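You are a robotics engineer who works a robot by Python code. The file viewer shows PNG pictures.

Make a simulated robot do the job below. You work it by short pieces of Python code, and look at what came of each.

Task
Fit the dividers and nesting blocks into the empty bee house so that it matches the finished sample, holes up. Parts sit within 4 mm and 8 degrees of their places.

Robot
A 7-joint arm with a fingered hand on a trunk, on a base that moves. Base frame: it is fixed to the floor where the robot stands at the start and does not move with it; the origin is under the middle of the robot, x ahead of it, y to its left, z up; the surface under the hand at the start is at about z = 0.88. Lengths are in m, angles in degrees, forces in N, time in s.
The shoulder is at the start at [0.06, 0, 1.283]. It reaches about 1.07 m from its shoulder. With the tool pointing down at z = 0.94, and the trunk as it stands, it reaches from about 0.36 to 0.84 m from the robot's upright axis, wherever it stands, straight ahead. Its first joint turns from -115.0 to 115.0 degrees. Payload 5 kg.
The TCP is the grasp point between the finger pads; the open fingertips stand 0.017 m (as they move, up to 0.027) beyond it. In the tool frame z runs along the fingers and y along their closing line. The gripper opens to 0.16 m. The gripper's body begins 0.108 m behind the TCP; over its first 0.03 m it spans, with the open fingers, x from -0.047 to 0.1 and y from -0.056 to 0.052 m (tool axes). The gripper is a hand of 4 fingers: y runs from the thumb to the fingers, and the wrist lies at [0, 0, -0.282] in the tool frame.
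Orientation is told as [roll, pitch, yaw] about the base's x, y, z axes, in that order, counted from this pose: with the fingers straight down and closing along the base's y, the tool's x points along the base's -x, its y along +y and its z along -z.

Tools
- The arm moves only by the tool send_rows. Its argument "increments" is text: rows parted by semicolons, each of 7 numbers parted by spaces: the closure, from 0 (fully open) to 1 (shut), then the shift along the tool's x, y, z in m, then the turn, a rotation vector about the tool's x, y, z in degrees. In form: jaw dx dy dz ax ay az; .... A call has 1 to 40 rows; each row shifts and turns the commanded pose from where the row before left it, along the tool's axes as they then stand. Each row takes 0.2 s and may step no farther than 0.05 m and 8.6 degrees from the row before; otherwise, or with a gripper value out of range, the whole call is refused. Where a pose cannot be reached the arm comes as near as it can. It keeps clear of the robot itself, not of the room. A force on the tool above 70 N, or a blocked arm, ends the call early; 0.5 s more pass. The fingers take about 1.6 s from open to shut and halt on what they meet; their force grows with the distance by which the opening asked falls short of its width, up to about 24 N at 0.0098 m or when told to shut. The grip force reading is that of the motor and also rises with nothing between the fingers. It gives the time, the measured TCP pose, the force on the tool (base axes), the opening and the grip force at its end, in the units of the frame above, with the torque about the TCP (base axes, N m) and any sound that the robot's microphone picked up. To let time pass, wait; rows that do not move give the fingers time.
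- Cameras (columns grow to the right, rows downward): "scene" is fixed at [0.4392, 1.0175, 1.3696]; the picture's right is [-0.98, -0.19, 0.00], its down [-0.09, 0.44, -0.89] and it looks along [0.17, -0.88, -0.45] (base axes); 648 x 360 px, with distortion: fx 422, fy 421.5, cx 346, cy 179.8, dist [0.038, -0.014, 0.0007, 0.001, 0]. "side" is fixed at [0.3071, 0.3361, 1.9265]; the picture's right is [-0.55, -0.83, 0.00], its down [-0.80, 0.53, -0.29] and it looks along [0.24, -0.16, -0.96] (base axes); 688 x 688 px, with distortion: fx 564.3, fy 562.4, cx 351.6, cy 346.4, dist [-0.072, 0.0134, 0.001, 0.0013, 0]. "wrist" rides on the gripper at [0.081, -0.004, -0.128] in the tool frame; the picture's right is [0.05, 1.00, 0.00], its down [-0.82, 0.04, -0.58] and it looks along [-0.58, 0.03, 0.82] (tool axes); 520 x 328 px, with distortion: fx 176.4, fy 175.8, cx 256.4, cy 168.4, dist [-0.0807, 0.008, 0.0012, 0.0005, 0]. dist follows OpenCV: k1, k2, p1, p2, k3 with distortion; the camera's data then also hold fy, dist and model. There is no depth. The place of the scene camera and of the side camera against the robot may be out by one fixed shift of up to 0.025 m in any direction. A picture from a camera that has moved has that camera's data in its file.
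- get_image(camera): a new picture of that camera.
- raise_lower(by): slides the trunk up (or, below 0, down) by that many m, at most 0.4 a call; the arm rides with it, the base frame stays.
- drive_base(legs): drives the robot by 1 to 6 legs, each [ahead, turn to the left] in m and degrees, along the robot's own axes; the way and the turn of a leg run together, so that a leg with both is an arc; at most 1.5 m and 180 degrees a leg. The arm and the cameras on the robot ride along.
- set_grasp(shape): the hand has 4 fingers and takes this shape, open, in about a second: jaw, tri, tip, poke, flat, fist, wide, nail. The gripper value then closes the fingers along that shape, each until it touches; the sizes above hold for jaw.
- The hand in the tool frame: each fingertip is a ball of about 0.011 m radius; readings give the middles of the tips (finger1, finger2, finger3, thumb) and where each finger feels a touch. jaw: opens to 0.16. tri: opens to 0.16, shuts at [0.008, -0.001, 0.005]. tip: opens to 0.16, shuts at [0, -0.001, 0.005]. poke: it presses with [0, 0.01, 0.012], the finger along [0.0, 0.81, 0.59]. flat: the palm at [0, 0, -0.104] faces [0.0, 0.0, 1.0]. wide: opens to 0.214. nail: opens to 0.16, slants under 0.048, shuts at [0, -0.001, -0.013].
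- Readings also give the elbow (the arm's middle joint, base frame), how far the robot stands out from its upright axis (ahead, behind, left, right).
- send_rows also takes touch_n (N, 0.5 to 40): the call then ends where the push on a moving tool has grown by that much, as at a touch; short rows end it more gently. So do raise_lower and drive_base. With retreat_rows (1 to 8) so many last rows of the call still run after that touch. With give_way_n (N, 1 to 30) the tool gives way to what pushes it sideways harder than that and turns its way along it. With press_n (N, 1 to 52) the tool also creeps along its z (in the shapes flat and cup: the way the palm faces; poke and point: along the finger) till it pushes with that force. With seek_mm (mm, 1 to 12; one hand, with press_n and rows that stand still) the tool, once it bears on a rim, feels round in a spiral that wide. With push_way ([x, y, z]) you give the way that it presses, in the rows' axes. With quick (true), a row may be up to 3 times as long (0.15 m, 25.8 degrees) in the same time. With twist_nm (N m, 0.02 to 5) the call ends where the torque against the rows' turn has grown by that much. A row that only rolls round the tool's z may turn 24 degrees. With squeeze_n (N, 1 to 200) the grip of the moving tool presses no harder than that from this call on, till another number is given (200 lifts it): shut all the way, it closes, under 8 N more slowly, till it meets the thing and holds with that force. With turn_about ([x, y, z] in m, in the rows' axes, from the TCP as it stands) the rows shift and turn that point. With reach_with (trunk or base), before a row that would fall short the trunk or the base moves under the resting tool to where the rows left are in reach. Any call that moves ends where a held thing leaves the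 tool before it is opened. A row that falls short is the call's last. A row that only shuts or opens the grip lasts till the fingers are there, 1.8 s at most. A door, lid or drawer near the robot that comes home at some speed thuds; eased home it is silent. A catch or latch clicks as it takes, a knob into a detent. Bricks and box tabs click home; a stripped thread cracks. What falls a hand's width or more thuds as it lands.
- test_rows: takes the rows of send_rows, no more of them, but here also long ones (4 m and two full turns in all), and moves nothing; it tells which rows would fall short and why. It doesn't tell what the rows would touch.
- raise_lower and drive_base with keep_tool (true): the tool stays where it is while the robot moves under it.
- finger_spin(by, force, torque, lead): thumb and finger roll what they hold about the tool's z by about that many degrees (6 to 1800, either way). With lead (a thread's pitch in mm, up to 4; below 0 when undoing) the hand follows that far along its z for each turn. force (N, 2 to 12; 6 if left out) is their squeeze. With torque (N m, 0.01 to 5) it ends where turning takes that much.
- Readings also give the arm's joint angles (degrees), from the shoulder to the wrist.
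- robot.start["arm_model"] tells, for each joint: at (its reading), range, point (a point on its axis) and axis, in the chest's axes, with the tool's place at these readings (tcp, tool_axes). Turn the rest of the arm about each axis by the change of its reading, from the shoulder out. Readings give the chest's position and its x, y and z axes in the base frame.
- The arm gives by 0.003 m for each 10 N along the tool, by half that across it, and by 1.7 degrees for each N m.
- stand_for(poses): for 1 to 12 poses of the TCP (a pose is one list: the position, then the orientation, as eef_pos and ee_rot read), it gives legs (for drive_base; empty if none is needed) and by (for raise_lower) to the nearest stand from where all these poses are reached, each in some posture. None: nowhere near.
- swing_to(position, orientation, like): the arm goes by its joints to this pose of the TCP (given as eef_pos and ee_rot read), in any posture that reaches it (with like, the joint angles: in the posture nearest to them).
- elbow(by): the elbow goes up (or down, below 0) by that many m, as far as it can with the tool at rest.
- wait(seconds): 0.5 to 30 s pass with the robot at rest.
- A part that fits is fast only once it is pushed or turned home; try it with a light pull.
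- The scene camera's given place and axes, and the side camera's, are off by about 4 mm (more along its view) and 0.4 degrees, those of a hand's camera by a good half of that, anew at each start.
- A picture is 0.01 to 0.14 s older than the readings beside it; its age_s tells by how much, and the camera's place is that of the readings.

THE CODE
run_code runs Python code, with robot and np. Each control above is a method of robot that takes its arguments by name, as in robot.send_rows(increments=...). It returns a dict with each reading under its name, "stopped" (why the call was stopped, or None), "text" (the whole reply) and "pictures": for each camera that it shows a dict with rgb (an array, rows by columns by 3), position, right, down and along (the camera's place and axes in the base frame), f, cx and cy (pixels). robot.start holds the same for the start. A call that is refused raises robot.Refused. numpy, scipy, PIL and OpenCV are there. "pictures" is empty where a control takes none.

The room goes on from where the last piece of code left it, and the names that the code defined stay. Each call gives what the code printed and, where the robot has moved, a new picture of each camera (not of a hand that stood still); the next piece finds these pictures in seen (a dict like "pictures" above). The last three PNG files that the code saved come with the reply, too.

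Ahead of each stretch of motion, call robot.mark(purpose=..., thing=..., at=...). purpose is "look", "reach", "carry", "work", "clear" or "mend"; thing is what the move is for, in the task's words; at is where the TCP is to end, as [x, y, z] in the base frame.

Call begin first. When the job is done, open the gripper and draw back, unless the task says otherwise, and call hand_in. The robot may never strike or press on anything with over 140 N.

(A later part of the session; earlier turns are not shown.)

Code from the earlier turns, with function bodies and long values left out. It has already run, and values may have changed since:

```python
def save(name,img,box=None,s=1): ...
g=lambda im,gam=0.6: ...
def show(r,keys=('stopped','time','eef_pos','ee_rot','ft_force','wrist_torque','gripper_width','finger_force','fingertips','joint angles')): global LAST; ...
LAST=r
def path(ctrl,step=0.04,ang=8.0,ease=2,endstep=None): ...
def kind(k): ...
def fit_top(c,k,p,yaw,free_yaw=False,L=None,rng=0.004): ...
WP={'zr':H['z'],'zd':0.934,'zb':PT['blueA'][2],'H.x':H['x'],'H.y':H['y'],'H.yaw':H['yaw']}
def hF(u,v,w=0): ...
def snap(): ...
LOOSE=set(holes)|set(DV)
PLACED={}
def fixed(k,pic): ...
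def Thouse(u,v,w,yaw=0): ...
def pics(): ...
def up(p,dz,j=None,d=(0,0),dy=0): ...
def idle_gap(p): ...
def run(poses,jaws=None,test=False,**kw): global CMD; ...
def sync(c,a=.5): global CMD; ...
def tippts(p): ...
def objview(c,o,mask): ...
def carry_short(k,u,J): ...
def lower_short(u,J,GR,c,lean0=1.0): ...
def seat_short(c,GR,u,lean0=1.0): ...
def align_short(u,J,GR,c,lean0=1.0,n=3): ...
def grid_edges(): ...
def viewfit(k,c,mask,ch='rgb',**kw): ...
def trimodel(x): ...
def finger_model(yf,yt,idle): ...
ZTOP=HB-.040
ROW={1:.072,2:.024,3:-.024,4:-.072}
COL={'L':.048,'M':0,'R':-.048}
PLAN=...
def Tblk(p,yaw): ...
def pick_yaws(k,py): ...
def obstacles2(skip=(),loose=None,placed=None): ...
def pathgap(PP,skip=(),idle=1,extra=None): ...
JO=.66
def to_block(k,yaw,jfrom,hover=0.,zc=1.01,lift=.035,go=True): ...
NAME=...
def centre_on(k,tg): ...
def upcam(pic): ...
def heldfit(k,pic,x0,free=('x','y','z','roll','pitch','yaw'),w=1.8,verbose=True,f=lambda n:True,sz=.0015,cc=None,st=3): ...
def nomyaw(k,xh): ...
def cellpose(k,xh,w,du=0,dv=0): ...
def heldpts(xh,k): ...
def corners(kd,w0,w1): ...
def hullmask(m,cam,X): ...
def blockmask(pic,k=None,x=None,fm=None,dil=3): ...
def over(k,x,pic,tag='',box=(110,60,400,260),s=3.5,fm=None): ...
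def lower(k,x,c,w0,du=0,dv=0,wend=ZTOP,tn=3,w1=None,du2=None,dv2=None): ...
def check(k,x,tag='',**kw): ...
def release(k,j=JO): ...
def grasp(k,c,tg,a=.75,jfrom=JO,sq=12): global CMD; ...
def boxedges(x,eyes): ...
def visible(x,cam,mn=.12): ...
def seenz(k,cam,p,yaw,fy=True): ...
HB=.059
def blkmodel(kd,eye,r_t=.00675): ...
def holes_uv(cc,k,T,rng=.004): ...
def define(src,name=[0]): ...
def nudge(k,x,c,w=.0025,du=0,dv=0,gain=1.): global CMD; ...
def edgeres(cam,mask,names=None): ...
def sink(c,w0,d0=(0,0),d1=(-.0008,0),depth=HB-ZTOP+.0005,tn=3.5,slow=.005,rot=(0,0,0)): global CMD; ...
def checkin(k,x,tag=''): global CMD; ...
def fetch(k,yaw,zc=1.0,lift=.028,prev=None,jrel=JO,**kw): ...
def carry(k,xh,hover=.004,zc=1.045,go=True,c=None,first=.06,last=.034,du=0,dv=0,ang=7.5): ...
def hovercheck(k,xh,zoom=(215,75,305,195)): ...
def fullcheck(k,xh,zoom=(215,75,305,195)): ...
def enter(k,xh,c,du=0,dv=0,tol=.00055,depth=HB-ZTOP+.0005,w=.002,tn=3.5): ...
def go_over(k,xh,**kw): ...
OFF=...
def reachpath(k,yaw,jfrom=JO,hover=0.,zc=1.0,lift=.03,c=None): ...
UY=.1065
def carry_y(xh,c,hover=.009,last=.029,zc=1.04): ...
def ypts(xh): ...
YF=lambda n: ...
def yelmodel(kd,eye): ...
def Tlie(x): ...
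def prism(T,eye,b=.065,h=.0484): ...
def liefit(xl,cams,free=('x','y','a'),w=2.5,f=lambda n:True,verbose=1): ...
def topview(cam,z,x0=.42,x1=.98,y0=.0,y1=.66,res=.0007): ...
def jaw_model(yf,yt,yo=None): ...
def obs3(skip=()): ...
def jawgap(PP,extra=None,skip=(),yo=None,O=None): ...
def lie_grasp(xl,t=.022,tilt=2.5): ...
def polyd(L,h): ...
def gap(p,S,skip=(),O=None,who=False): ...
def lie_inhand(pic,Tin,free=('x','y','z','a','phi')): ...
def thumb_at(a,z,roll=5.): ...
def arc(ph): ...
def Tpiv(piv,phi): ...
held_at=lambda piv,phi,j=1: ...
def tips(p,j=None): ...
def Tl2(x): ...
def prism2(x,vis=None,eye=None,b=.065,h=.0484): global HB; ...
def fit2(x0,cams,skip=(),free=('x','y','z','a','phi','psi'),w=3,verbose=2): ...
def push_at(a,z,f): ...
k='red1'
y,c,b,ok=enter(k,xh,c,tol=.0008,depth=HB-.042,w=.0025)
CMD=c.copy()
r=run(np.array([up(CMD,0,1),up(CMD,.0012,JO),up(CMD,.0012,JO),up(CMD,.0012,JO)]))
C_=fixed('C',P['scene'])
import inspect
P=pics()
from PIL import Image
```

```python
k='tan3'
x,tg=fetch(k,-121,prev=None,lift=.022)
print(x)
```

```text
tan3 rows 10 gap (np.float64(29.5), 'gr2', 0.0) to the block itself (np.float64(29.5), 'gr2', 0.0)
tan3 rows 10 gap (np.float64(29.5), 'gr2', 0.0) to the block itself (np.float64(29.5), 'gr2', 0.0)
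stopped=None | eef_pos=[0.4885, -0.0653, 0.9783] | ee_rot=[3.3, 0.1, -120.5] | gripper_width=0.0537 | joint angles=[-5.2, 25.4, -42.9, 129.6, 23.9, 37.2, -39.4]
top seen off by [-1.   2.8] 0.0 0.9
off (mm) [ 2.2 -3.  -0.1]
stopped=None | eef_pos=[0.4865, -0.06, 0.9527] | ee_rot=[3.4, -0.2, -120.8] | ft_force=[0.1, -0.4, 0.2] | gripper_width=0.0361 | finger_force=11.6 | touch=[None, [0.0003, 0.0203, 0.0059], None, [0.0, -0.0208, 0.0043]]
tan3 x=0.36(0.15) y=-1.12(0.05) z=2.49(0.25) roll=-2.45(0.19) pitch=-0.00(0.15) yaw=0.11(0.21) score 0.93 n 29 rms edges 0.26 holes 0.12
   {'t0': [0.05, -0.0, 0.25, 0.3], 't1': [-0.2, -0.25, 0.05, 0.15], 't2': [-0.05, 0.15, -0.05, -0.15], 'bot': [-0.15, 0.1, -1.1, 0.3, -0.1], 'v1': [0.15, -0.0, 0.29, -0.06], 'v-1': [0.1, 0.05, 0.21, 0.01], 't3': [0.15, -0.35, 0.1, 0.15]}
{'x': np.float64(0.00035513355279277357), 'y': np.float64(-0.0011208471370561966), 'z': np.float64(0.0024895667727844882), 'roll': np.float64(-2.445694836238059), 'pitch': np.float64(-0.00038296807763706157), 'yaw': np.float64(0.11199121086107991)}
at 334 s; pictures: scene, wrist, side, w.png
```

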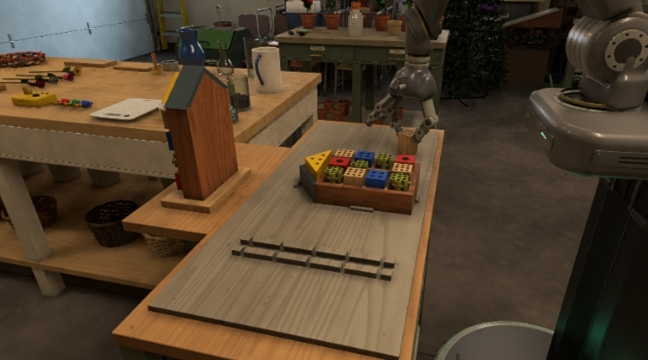

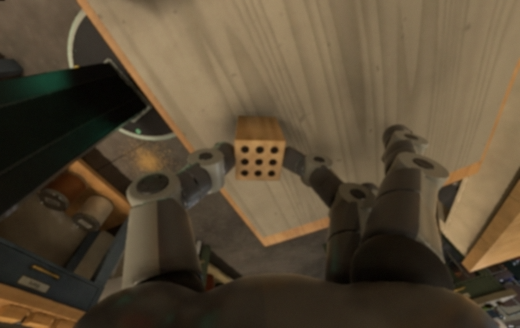

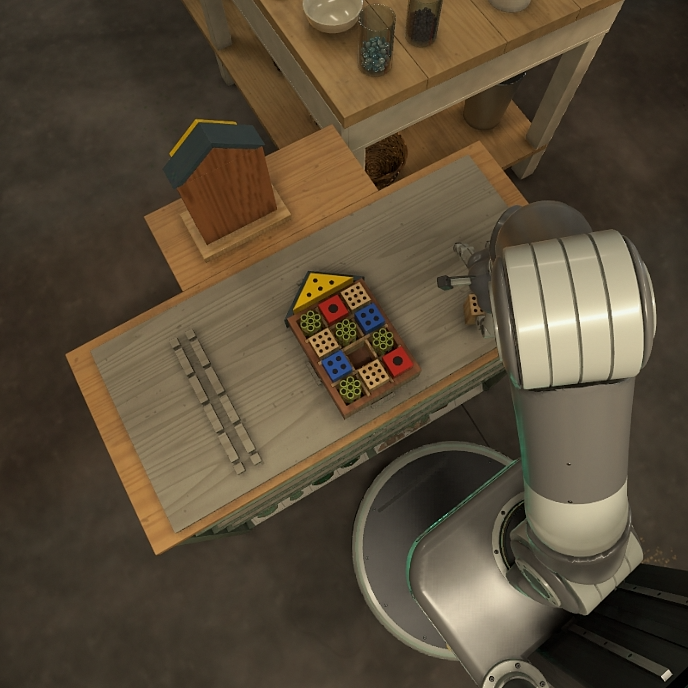

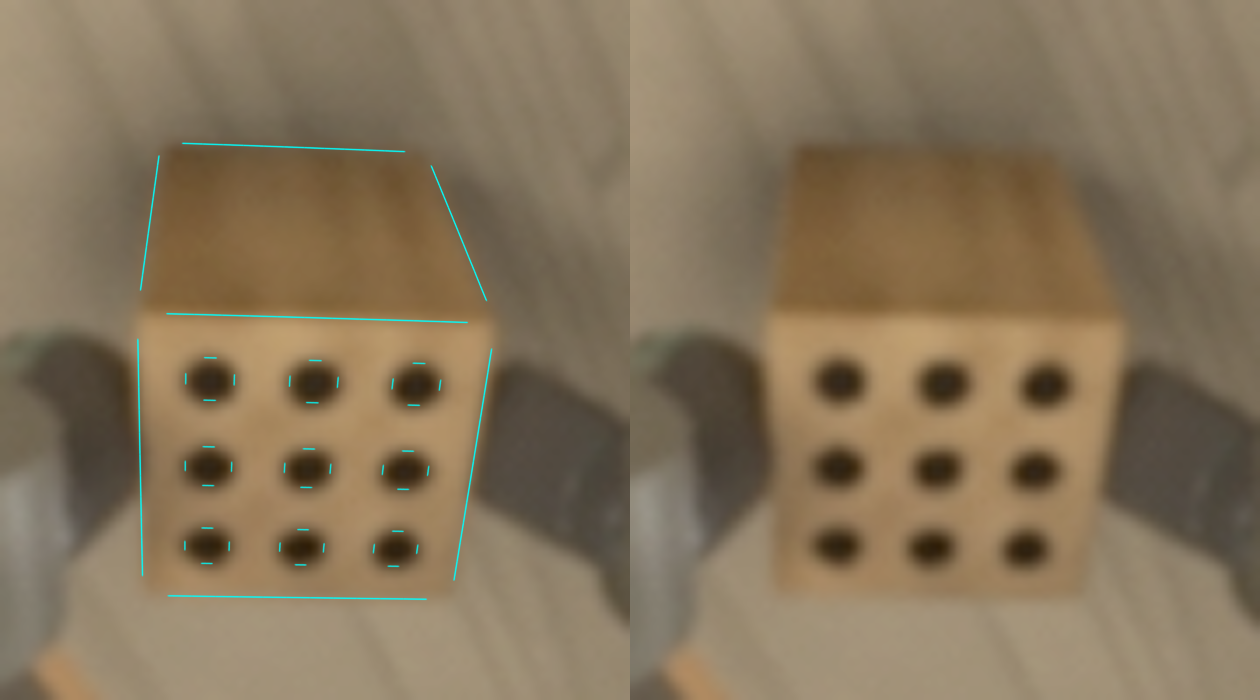

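```python
xh=x
x,c,b=go_over(k,xh,du=.001,dv=-.001)
c,b,T=over(k,x,snap(),learn=True)
print(x)
```

```text
tan3 rows 17 fingers (np.float64(26.7), 'tan4', 15.0) with block (np.float64(17.6), 'gr4', 10.0) target [  0.5332   0.1767   1.0046   2.4457   0.0052 -93.2622]
17 every row is in reach
fingertips at the last pose, as now bent (base frame): [[0.641, 0.203, 1.011], [0.56, 0.178, 0.999], [0.639, 0.143, 1.011], [0.501, 0.181, 0.998]]
tan3 rows 17 fingers (np.float64(26.7), 'tan4', 15.0) with block (np.float64(17.6), 'gr4', 10.0) target [  0.5332   0.1767   1.0046   2.4457   0.0052 -93.2622]
stopped=None | eef_pos=[0.5328, 0.1789, 1.0025] | ee_rot=[2.7, -0.6, -93.4] | gripper_width=0.0359 | finger_force=12.2 | joint angles=[-38.2, 19.0, -39.4, 130.6, 10.5, 38.9, -20.4]
tan3 x=0.09(0.14) y=-1.04(0.05) z=2.75(0.24) roll=-3.27(0.28) pitch=1.24(0.13) yaw=-0.09(0.21) score 0.94 n 27 rms edges 0.32 holes 0.10
   {'t0': [-0.1, 0.8, 0.1, 0.8], 't1': [0.05, -0.1, -0.1, 0.0], 't2': [0.06, 0.16, 0.16, 0.06], 'bot': [0.09, -0.01, 0.14, 0.09, 0.09], 'v1': [0.25, -0.05, -0.1], 'v-1': [-0.3, -0.05, -1.06], 't3': [0.15, -0.25, -0.15, 0.06]}
tan3 dt [ 0.5 -0.5 -0.7] dr [ 0.01 -0.04 -0.15] n 36 rms 0.24 {'gr3': [0.3, 0.2], 'blueB': [-0.4, 0.2], 'gr1': [-0.3, -0.1], 'tan1': [0.0, -0.3]}
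 foot (u,v,w) [-0.1  2.9  7.5] top [ 0.5  2.  66.5] yaw -0.39
seen - commanded [-0.5  2.7 -1.8  0.3 -0.3 -0.2]
tan3 dt [ 0.5 -0.5 -0.7] dr [ 0.01 -0.05 -0.14] n 37 rms 0.35 {'gr3': [0.3, 0.2], 'blueB': [-0.3, 0.2], 'gr1': [-0.3, -0.1], 'tan1': [0.0, -0.3]}
 foot (u,v,w) [-0.   2.9  7.5] top [ 0.5  2.  66.5] yaw -0.38
{'x': np.float64(8.96221502343939e-05), 'y': np.float64(-0.0010374457718517333), 'z': np.float64(0.0027491199127071347), 'roll': np.float64(-3.27258235199217), 'pitch': np.float64(1.2389251341150225), 'yaw': np.float64(-0.09198144835942078)}
at 338 s; pictures: scene, wrist, side, w.png, ov.png
```

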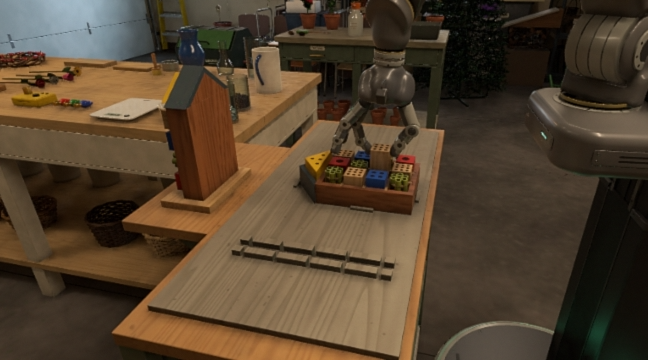

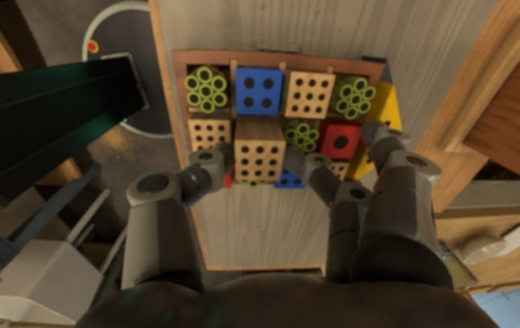

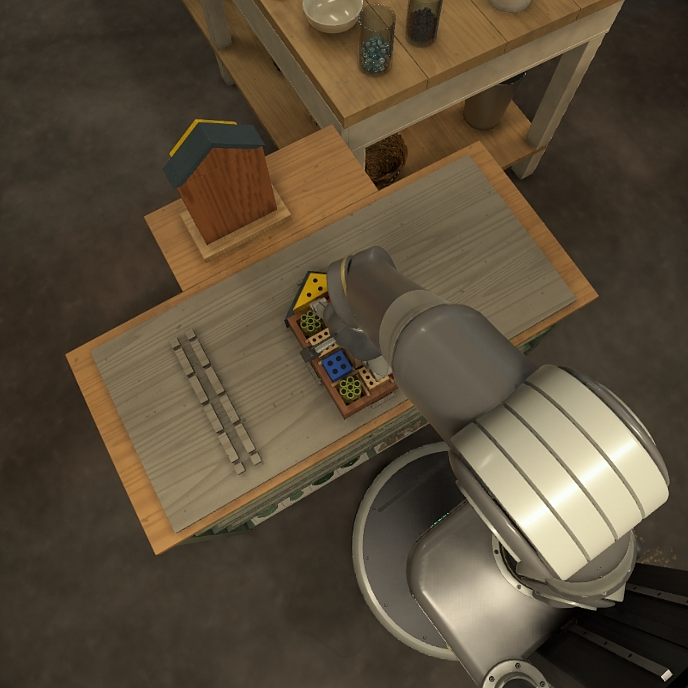

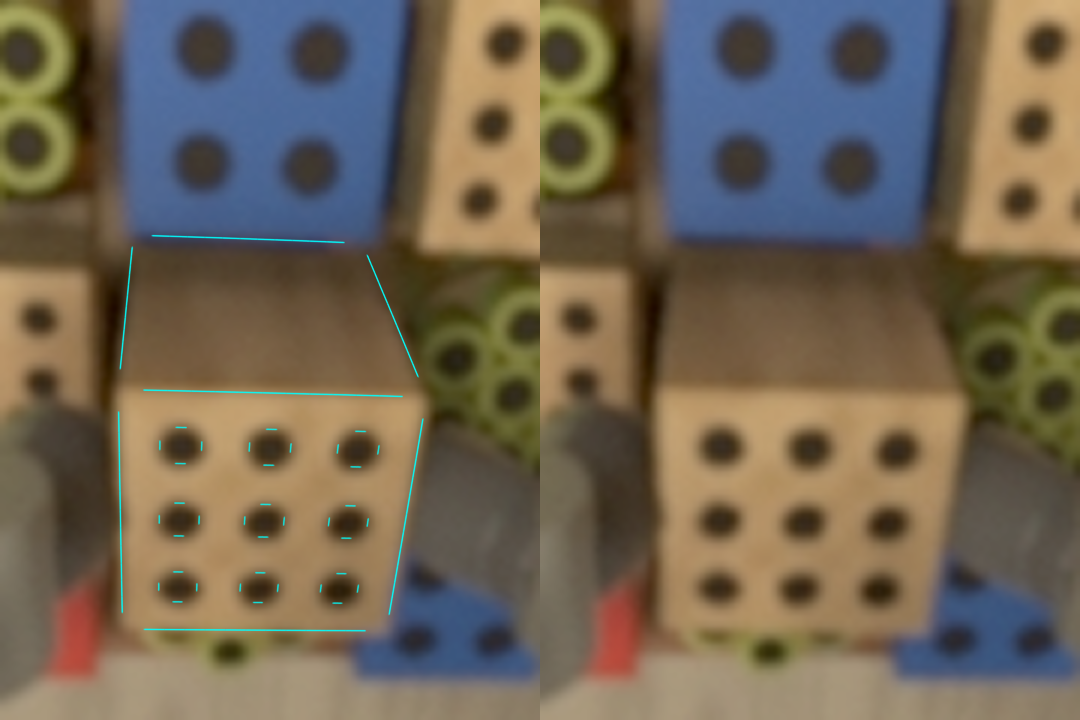

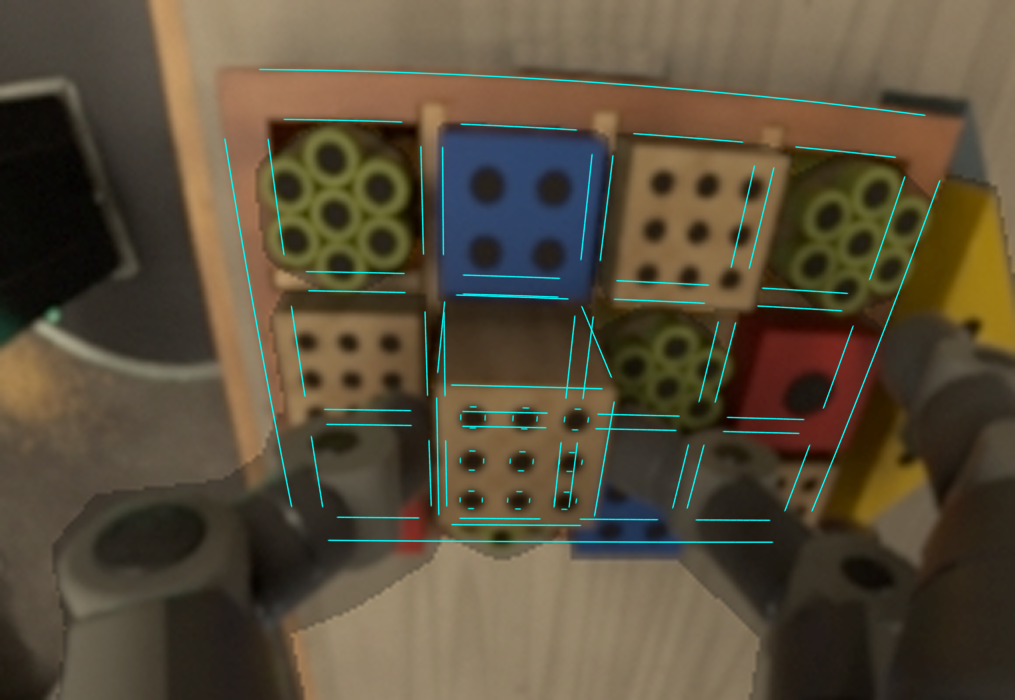

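```python
pic=snap()
x2,cc,m=heldfit(k,pic,xh,free=('x','y','z','yaw'),f=lambda n:n[0]=='t',verbose=2)
c,b,T=over(k,x2,pic)
x3,cc,m=heldfit(k,pic,xh,f=lambda n:n!='bot',verbose=2)
over(k,x3,pic)
```

```text
tan3 x=0.61(0.17) y=-0.99(0.04) z=1.99(0.29) yaw=0.07(0.18) score 0.94 n 16 rms edges 0.19 holes 0.07
   {'t0': [-0.25, 0.45, -0.2, 0.4], 't1': [-0.05, -0.05, 0.0, 0.1], 't2': [0.0, 0.1, 0.0, -0.05], 't3': [0.25, 0.0, -0.05, 0.15]}
tan3 dt [ 0.5 -0.5 -0.8] dr [ 0.02 -0.05 -0.14] n 36 rms 0.27 {'gr3': [0.3, 0.2], 'blueB': [-0.3, 0.2], 'gr1': [-0.3, -0.0], 'tan1': [0.0, -0.2]}
 foot (u,v,w) [0.9 1.1 6.6] top [ 0.6  1.5 65.6] yaw -0.28
tan3 x=0.36(0.17) y=-1.01(0.04) z=2.37(0.27) roll=-3.18(0.28) pitch=0.38(0.35) yaw=0.01(0.21) score 0.94 n 22 rms edges 0.25 holes 0.09
   {'t0': [-0.3, 0.45, -0.1, 0.6], 't1': [0.0, 0.0, 0.0, 0.1], 't2': [-0.05, 0.05, 0.05, 0.0], 'v1': [0.45, 0.1, 0.01], 'v-1': [-0.05, 0.2, -0.6], 't3': [0.2, -0.1, -0.1, 0.05]}
tan3 dt [ 0.5 -0.5 -0.8] dr [ 0.02 -0.05 -0.14] n 36 rms 0.27 {'gr3': [0.3, 0.2], 'blueB': [-0.3, 0.2], 'gr1': [-0.3, -0.0], 'tan1': [0.0, -0.2]}
 foot (u,v,w) [0.1 1.8 7. ] top [ 0.5  1.7 66. ] yaw -0.32
at 338 s; pictures: ov.png
```

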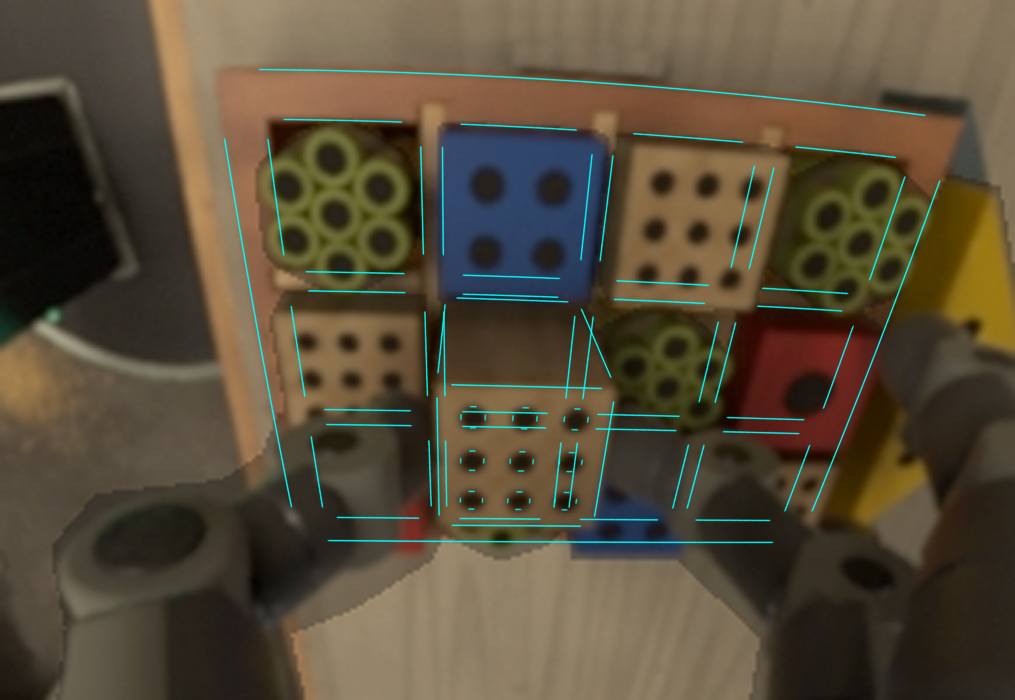

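```python
xh=dict(x3,roll=(xh['roll']+x3['roll'])/2,pitch=(xh['pitch']+x3['pitch'])/2)
c,b,T=over(k,xh,pic)
y,c,b,ok=enter(k,xh,c,tol=.0008,depth=HB-.0435,w=.0025)
print(ok,y,b)
```

```text
tan3 dt [ 0.5 -0.5 -0.8] dr [ 0.02 -0.05 -0.14] n 36 rms 0.27 {'gr3': [0.3, 0.2], 'blueB': [-0.3, 0.2], 'gr1': [-0.3, -0.0], 'tan1': [0.0, -0.2]}
 foot (u,v,w) [0.5 1.6 7. ] top [ 0.5  1.7 66. ] yaw -0.33
tan3 dt [-0.  -0.2 -1.5] dr [ 0.02 -0.04 -0.13] n 39 rms 0.36 {'gr3': [0.3, 0.2], 'blueB': [-0.3, 0.3], 'gr1': [-0.3, 0.0], 'tan1': [0.0, -0.2]}
 foot (u,v,w) [-0.6  0.3  2.2] top [-0.6  0.5 61.2] yaw 0.14
7 rows
stopped=stopped in row 7: the force on the tool changed by as much as was asked; the commanded pose now lies on the row's line, as far along as the tool got | eef_pos=[0.5319, 0.1792, 0.9813] | ee_rot=[2.7, -0.5, -93.0] | ft_force=[-0.2, 0.1, 1.5] | wrist_torque=[-0.03, 0.05, 0.03] | gripper_width=0.0359
tan3 x=0.37(0.17) y=-0.91(0.04) z=2.45(0.28) yaw=0.07(0.19) score 0.94 n 16 rms edges 0.17 holes 0.11
tan3 dt [ 0.5 -0.7 -0.6] dr [ 0.   -0.02 -0.21] n 40 rms 0.28 {'gr3': [0.3, 0.2], 'tan1': [0.0, -0.3]}
 foot (u,v,w) [ -0.7   1.2 -14.6] top [-0.6  1.5 44.4] yaw 0.18
True {'x': np.float64(0.00037476771170943403), 'y': np.float64(-0.000914841434286389), 'z': np.float64(0.002454815850690414), 'roll': np.float64(-2.81358170915132), 'pitch': np.float64(0.19255718164443927), 'yaw': np.float64(0.06792823754621619)} [-0.0007  0.0012 -0.0146]
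at 340 s; pictures: scene, wrist, side, ov.png
```

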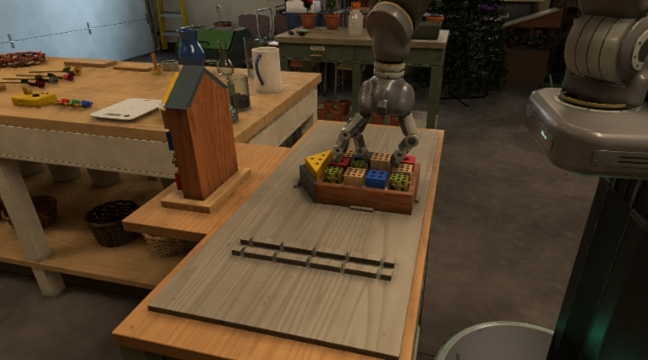

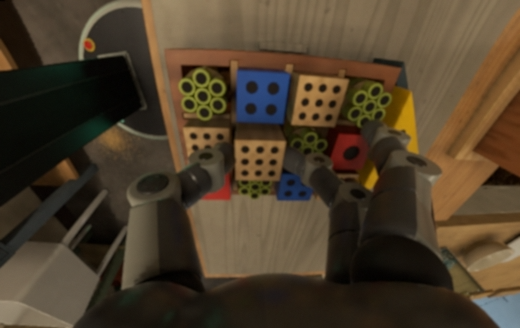

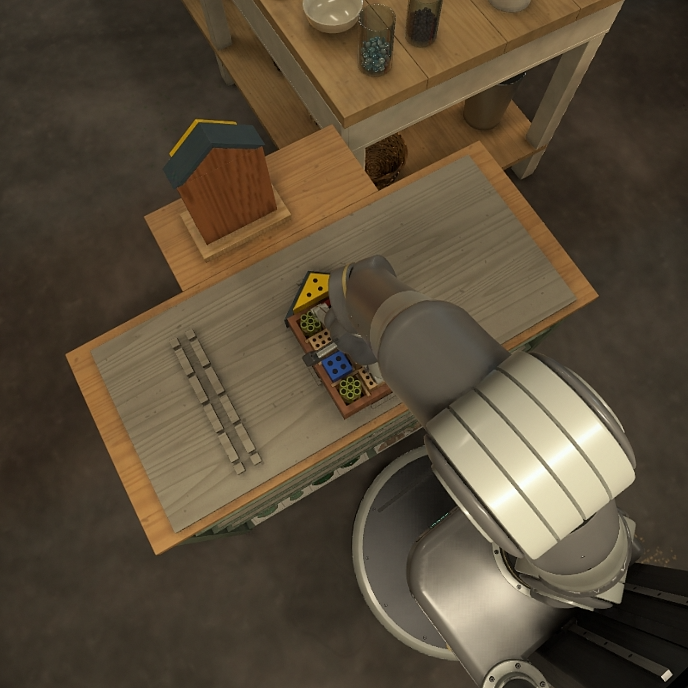

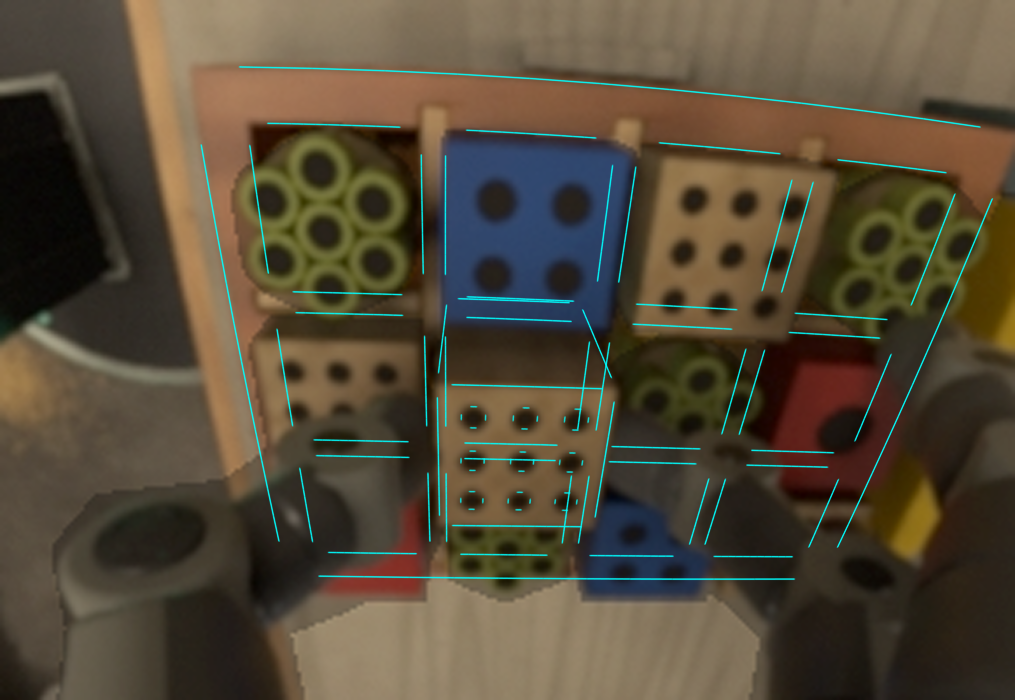

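```python
print(LAST['text'])
print(CMD,c)
```

```text
time: 340.4
eef_pos: [0.5319, 0.1792, 0.9813]
ee_rot: [2.7, -0.5, -93.0]
ft_force: [-0.2, 0.1, 1.5]
wrist_torque: [-0.03, 0.05, 0.03]
gripper_width: 0.0359
finger_force: 11.8
shape: tip
fingertips: [[0.0302, 0.0938, 0.0033], [-0.0006, 0.0273, 0.0056], [-0.0303, 0.0947, 0.0043], [0.0001, -0.0308, 0.0046]]
touch: [-, [0.0004, 0.0205, 0.0057], -, [0.0013, -0.0223, 0.0064]]
joint angles: [-35.3, 21.7, -36.3, 131.2, 14.8, 35.5, -23.0]
elbow: [0.2789, 0.2353, 1.5748]
joints allow a turn about the tool's z of: [280.0, -210.0]
trunk travel left (down, up): [-0.834, 0.156]
robot x, y, heading: [0.0679, 0.1431, 2.7]
stands out: [0.575, 0.302, 0.345, 0.345]
chest position: [0.0683, 0.1454, 1.2246]
chest axes: [[0.9989, 0.0459, 0.0], [-0.0459, 0.9989, 0.0], [0.0, 0.0, 1.0]]
stopped in row 7: the force on the tool changed by as much as was asked; the commanded pose now lies on the row's line, as far along as the tool got
[  0.5314   0.1799   0.9816   2.6395  -0.4079 -92.8326] [  0.5316   0.1792   0.981    2.6611  -0.4033 -93.0463]
at 340 s; pictures: none, as the robot has not moved
```

```python
CMD=c.copy()
robot.mark(purpose='clear',thing=NAME[kind(k)],at=list(CMD[:3]+[0,0,.0015]))
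r=run(np.array([up(CMD,0,1),up(CMD,.0015,JO),up(CMD,.0015,JO),up(CMD,.0015,JO)])); print(r['text'])
PLACED[k]=hF(ROW[3],0,ZTOP); P=pics()
print(seenz(k,fixed('C',P['scene']),PLACED[k],WP['H.yaw']))
im=Image.fromarray(P['scene']['rgb']).crop((280,120,440,230)).resize((1280,880),Image.BICUBIC); im.save('/tmp/c.png')
```

```text
time: 341.5
eef_pos: [0.5318, 0.1792, 0.9837]
ee_rot: [2.7, -0.5, -93.0]
ft_force: [0.2, 0.4, 1.1]
mean force: [0.14, -0.11, -0.08]
wrist_torque: [-0.01, -0.01, -0.03]
gripper_width: 0.0518
finger_force: 0.0
shape: tip
fingertips: [[0.0304, 0.1104, -0.0038], [-0.0003, 0.0366, 0.0069], [-0.0305, 0.1103, -0.0035], [0.0001, -0.0394, 0.0043]]
joint angles: [-35.5, 21.5, -36.5, 131.2, 14.6, 35.6, -22.8]
elbow: [0.2766, 0.2352, 1.5745]
joints allow a turn about the tool's z of: [280.0, -210.0]
trunk travel left (down, up): [-0.834, 0.156]
robot x, y, heading: [0.0679, 0.1431, 2.7]
stands out: [0.593, 0.302, 0.345, 0.345]
chest position: [0.0684, 0.1455, 1.2246]
chest axes: [[0.9989, 0.0459, -0.0001], [-0.0459, 0.9989, -0.0001], [0.0001, 0.0001, 1.0]]
(array([-22.8,   0.2,  22.7]), np.float64(-0.4), np.float64(0.77))
at 341 s; pictures: scene, wrist, side, c.png
```

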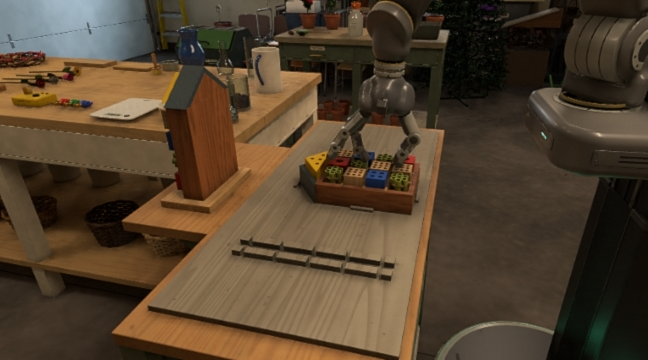

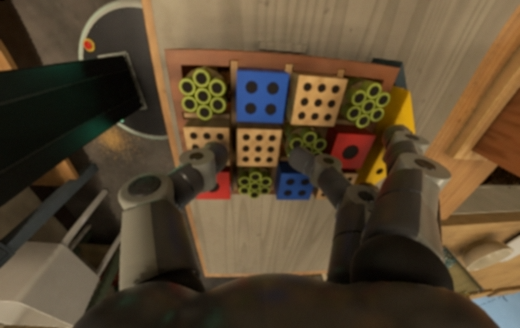

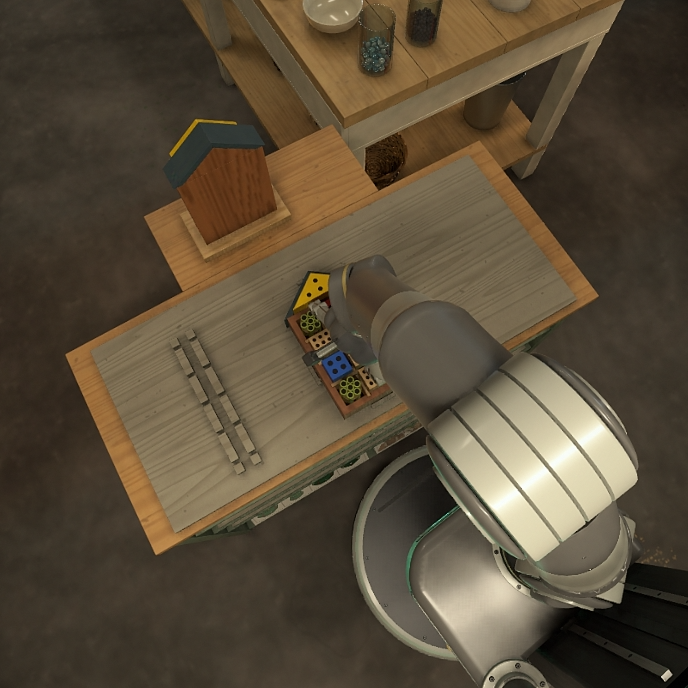

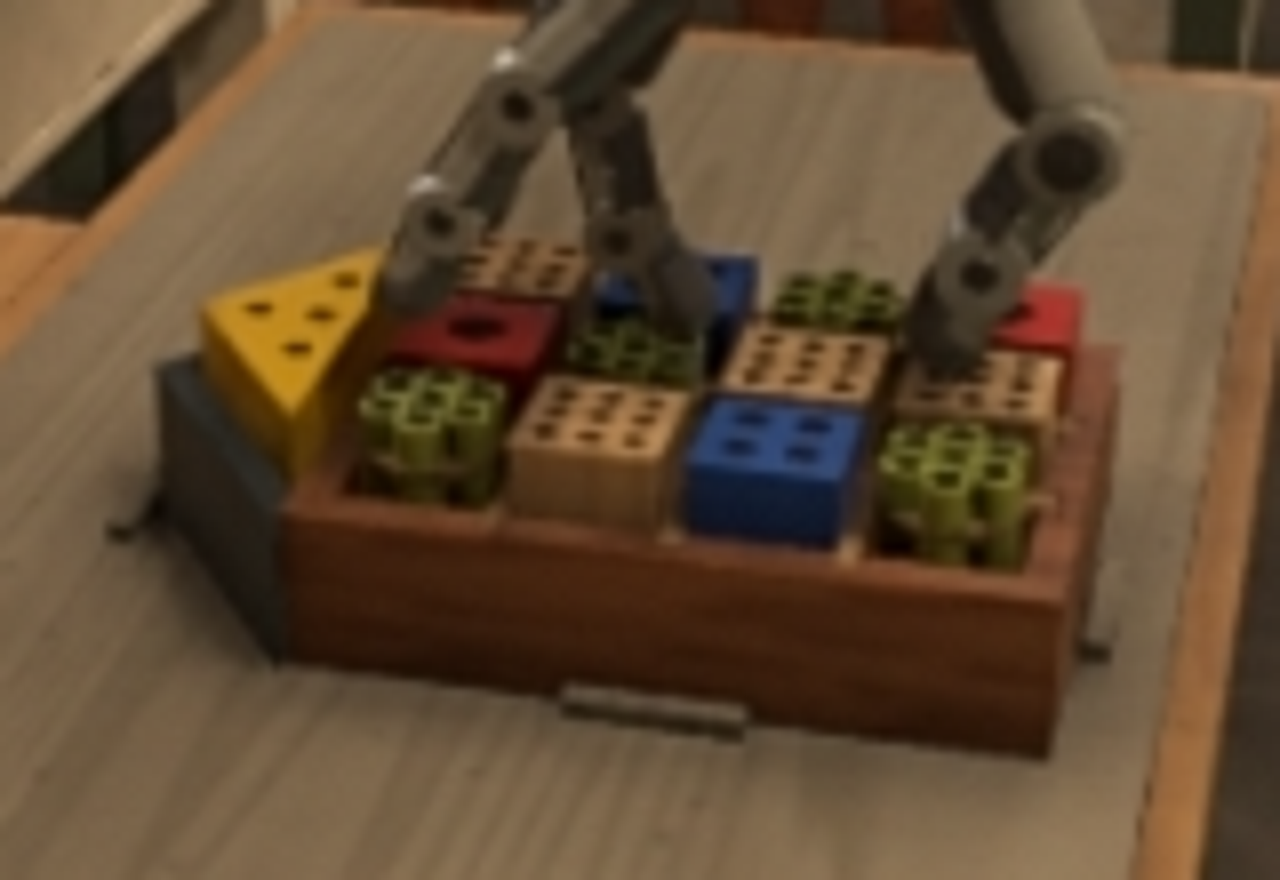

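```python
c=CMD.copy()
end=c.copy(); end[:3]=[0.52,0.03,1.13]
mid=c.copy(); mid[:3]=[0.53,0.15,1.09]
PP=path([up(c,0,JO),up(c,.035,JO),up(mid,0,.35),up(end,0,0)],step=.035)
PP=np.r_[PP,[up(end,0,0)]]
print(PP.round(3)); t=run(PP,test=True)['text']; print(t); print(pathgap(PP[1:]))
assert 'every row is in reach' in t
robot.mark(purpose='clear',thing='bee house',at=list(end[:3]))
r=run(PP); show(r,('stopped','eef_pos','ee_rot','gripper_width','ft_force'))
import glob,os
print(sorted(glob.glob('/tmp/*.png')+glob.glob('*.png'),key=os.path.getmtime))
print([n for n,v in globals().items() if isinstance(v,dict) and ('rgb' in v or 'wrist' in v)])
```

```text
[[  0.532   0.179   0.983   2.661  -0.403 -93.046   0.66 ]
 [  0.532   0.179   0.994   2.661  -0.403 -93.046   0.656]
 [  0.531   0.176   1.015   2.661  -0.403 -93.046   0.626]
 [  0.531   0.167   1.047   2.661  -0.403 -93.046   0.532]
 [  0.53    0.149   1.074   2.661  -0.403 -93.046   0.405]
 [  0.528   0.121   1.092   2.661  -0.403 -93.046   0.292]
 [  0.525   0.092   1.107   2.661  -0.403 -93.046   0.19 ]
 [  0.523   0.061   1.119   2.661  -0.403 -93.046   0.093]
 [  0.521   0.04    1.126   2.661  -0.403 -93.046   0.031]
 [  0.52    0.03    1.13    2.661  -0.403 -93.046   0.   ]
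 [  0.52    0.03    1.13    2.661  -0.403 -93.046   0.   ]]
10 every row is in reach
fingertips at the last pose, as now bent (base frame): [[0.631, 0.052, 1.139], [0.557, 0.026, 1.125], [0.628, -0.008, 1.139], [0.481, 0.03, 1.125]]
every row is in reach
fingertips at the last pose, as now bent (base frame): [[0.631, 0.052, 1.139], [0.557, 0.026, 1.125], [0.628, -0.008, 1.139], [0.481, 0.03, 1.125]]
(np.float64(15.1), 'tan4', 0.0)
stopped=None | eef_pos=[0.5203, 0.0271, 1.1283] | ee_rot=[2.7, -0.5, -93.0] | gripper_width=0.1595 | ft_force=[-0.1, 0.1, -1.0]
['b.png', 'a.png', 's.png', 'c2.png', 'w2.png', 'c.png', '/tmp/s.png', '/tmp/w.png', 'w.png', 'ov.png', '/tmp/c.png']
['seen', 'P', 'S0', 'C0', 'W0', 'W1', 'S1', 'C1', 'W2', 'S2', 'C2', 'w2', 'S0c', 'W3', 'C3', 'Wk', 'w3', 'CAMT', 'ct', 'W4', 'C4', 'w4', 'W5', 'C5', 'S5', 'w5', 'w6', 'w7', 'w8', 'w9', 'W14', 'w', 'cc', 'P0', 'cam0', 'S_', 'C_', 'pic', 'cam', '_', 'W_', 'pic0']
at 344 s; pictures: scene, wrist, side
```

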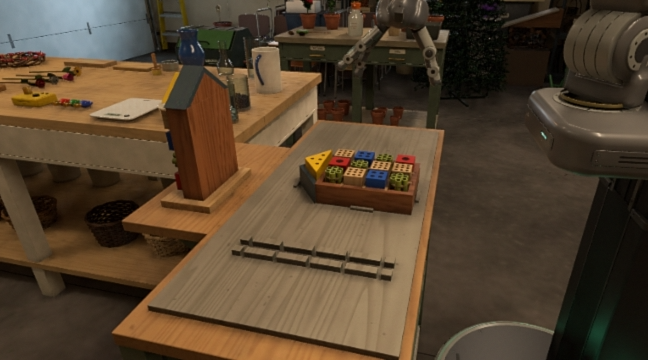

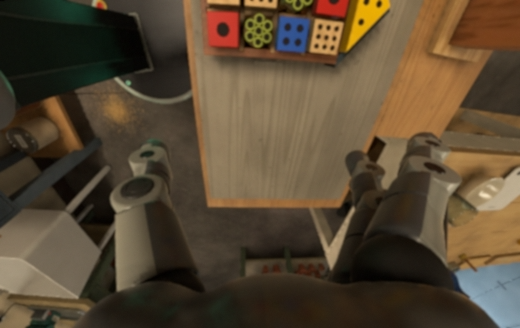

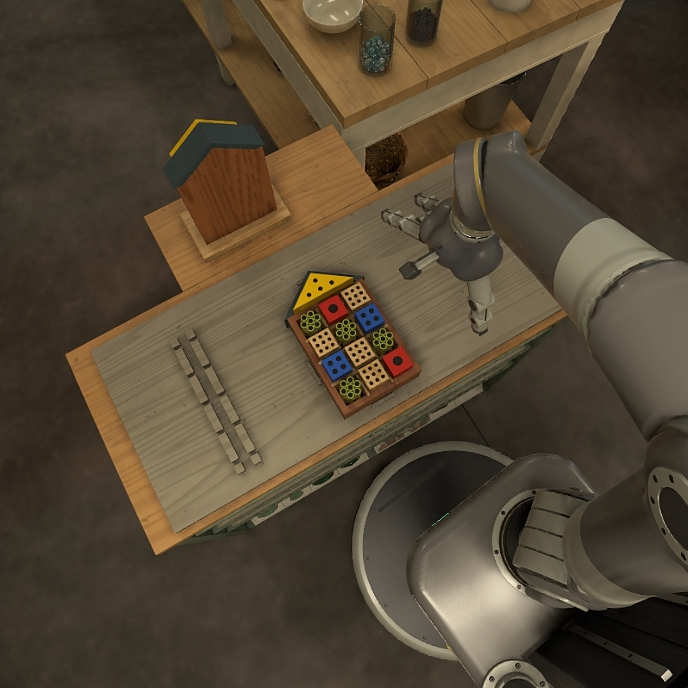

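```python
P=pics()
for kk,row,col,py in PLAN:
    u,v=(UY,0) if kk=='yel' else (ROW[row],COL[col])
    out=[]
    try:
        q,yw,s=fit_top(fixed('S',P['side']),kk,hF(u,v,ZTOP),WP['H.yaw']+(0 if kind(kk)!='gr' else py+90),free_yaw=kind(kk)!='red')
        d=np.linalg.inv(Thouse(u,v,0))@np.r_[q,1]
        out.append(('side',(d[:3]*1000).round(1),round(yw-WP['H.yaw'],1),round(s,2)))
    except Exception as e: out.append(repr(e))
    print(kk,row,col,py,out)
ims=[]
for n in ['W0','W1','W2','W3','W4','W5']:
    im=Image.fromarray(globals()[n]['rgb']); ims.append(im); print(n,np.round(globals()[n]['position'],3))
M=Image.new('RGB',(1560,656))
for i,im in enumerate(ims): M.paste(im,((i%3)*520,(i//3)*328))
M.save('/tmp/m.png')
Image.fromarray(P['side']['rgb']).crop((265,255,445,435)).resize((1080,1080),Image.BICUBIC).save('/tmp/s.png')
Image.fromarray(P['scene']['rgb']).crop((280,120,440,230)).resize((1280,880),Image.BICUBIC).save('/tmp/c.png')
```

```text
gr3 4 L 0 [('side', array([ 1.3, -0.6, 22. ]), np.float64(90.0), np.float64(0.9))]
blueB 3 L 0 [('side', array([ 0.6, -0.7, 22. ]), np.float64(0.2), np.float64(0.98))]
gr1 1 L 0 [('side', array([ 0.2, -1. , 22. ]), np.float64(91.2), np.float64(0.89))]
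tan1 2 L 0 [('side', array([ 1. , -1.2, 22. ]), np.float64(-0.0), np.float64(0.96))]
blueA 2 R -180 [('side', array([ 0.4, -1.5, 22. ]), np.float64(-0.0), np.float64(0.98))]
gr2 2 M -90 [('side', array([-10.1,  -7. ,  22. ]), np.float64(30.7), np.float64(0.59))]
tan2 1 R -180 [('side', array([ 0.9, -0.1, 22. ]), np.float64(0.1), np.float64(0.95))]
gr4 3 R -180 [('side', array([ 0.6, -0.3, 22. ]), np.float64(-89.8), np.float64(0.89))]
red2 4 R -180 [('side', array([ 0.3, -1.3, 22. ]), np.float64(0.0), np.float64(0.94))]
tan4 4 M -270 [('side', array([ 1.4, -0.1, 22. ]), np.float64(0.0), np.float64(0.94))]
yel 0 M -90 [('side', array([ 1.5,  0.3, 22. ]), np.float64(0.6), np.float64(0.96))]
red1 1 M -90 [('side', array([ 0.2, -0.5, 22. ]), np.float64(0.0), np.float64(0.93))]
tan3 3 M -90 [('side', array([ 1.3, -0.1, 22. ]), np.float64(0.1), np.float64(0.95))]
W0 [ 0.381 -0.251  1.275]
W1 [ 0.46  -0.089  1.275]
W2 [1.044 0.214 1.317]
W3 [0.683 0.52  1.102]
W4 [0.682 0.52  1.058]
W5 [0.474 0.154 1.113]
at 344 s; pictures: m.png, s.png, c.png
```

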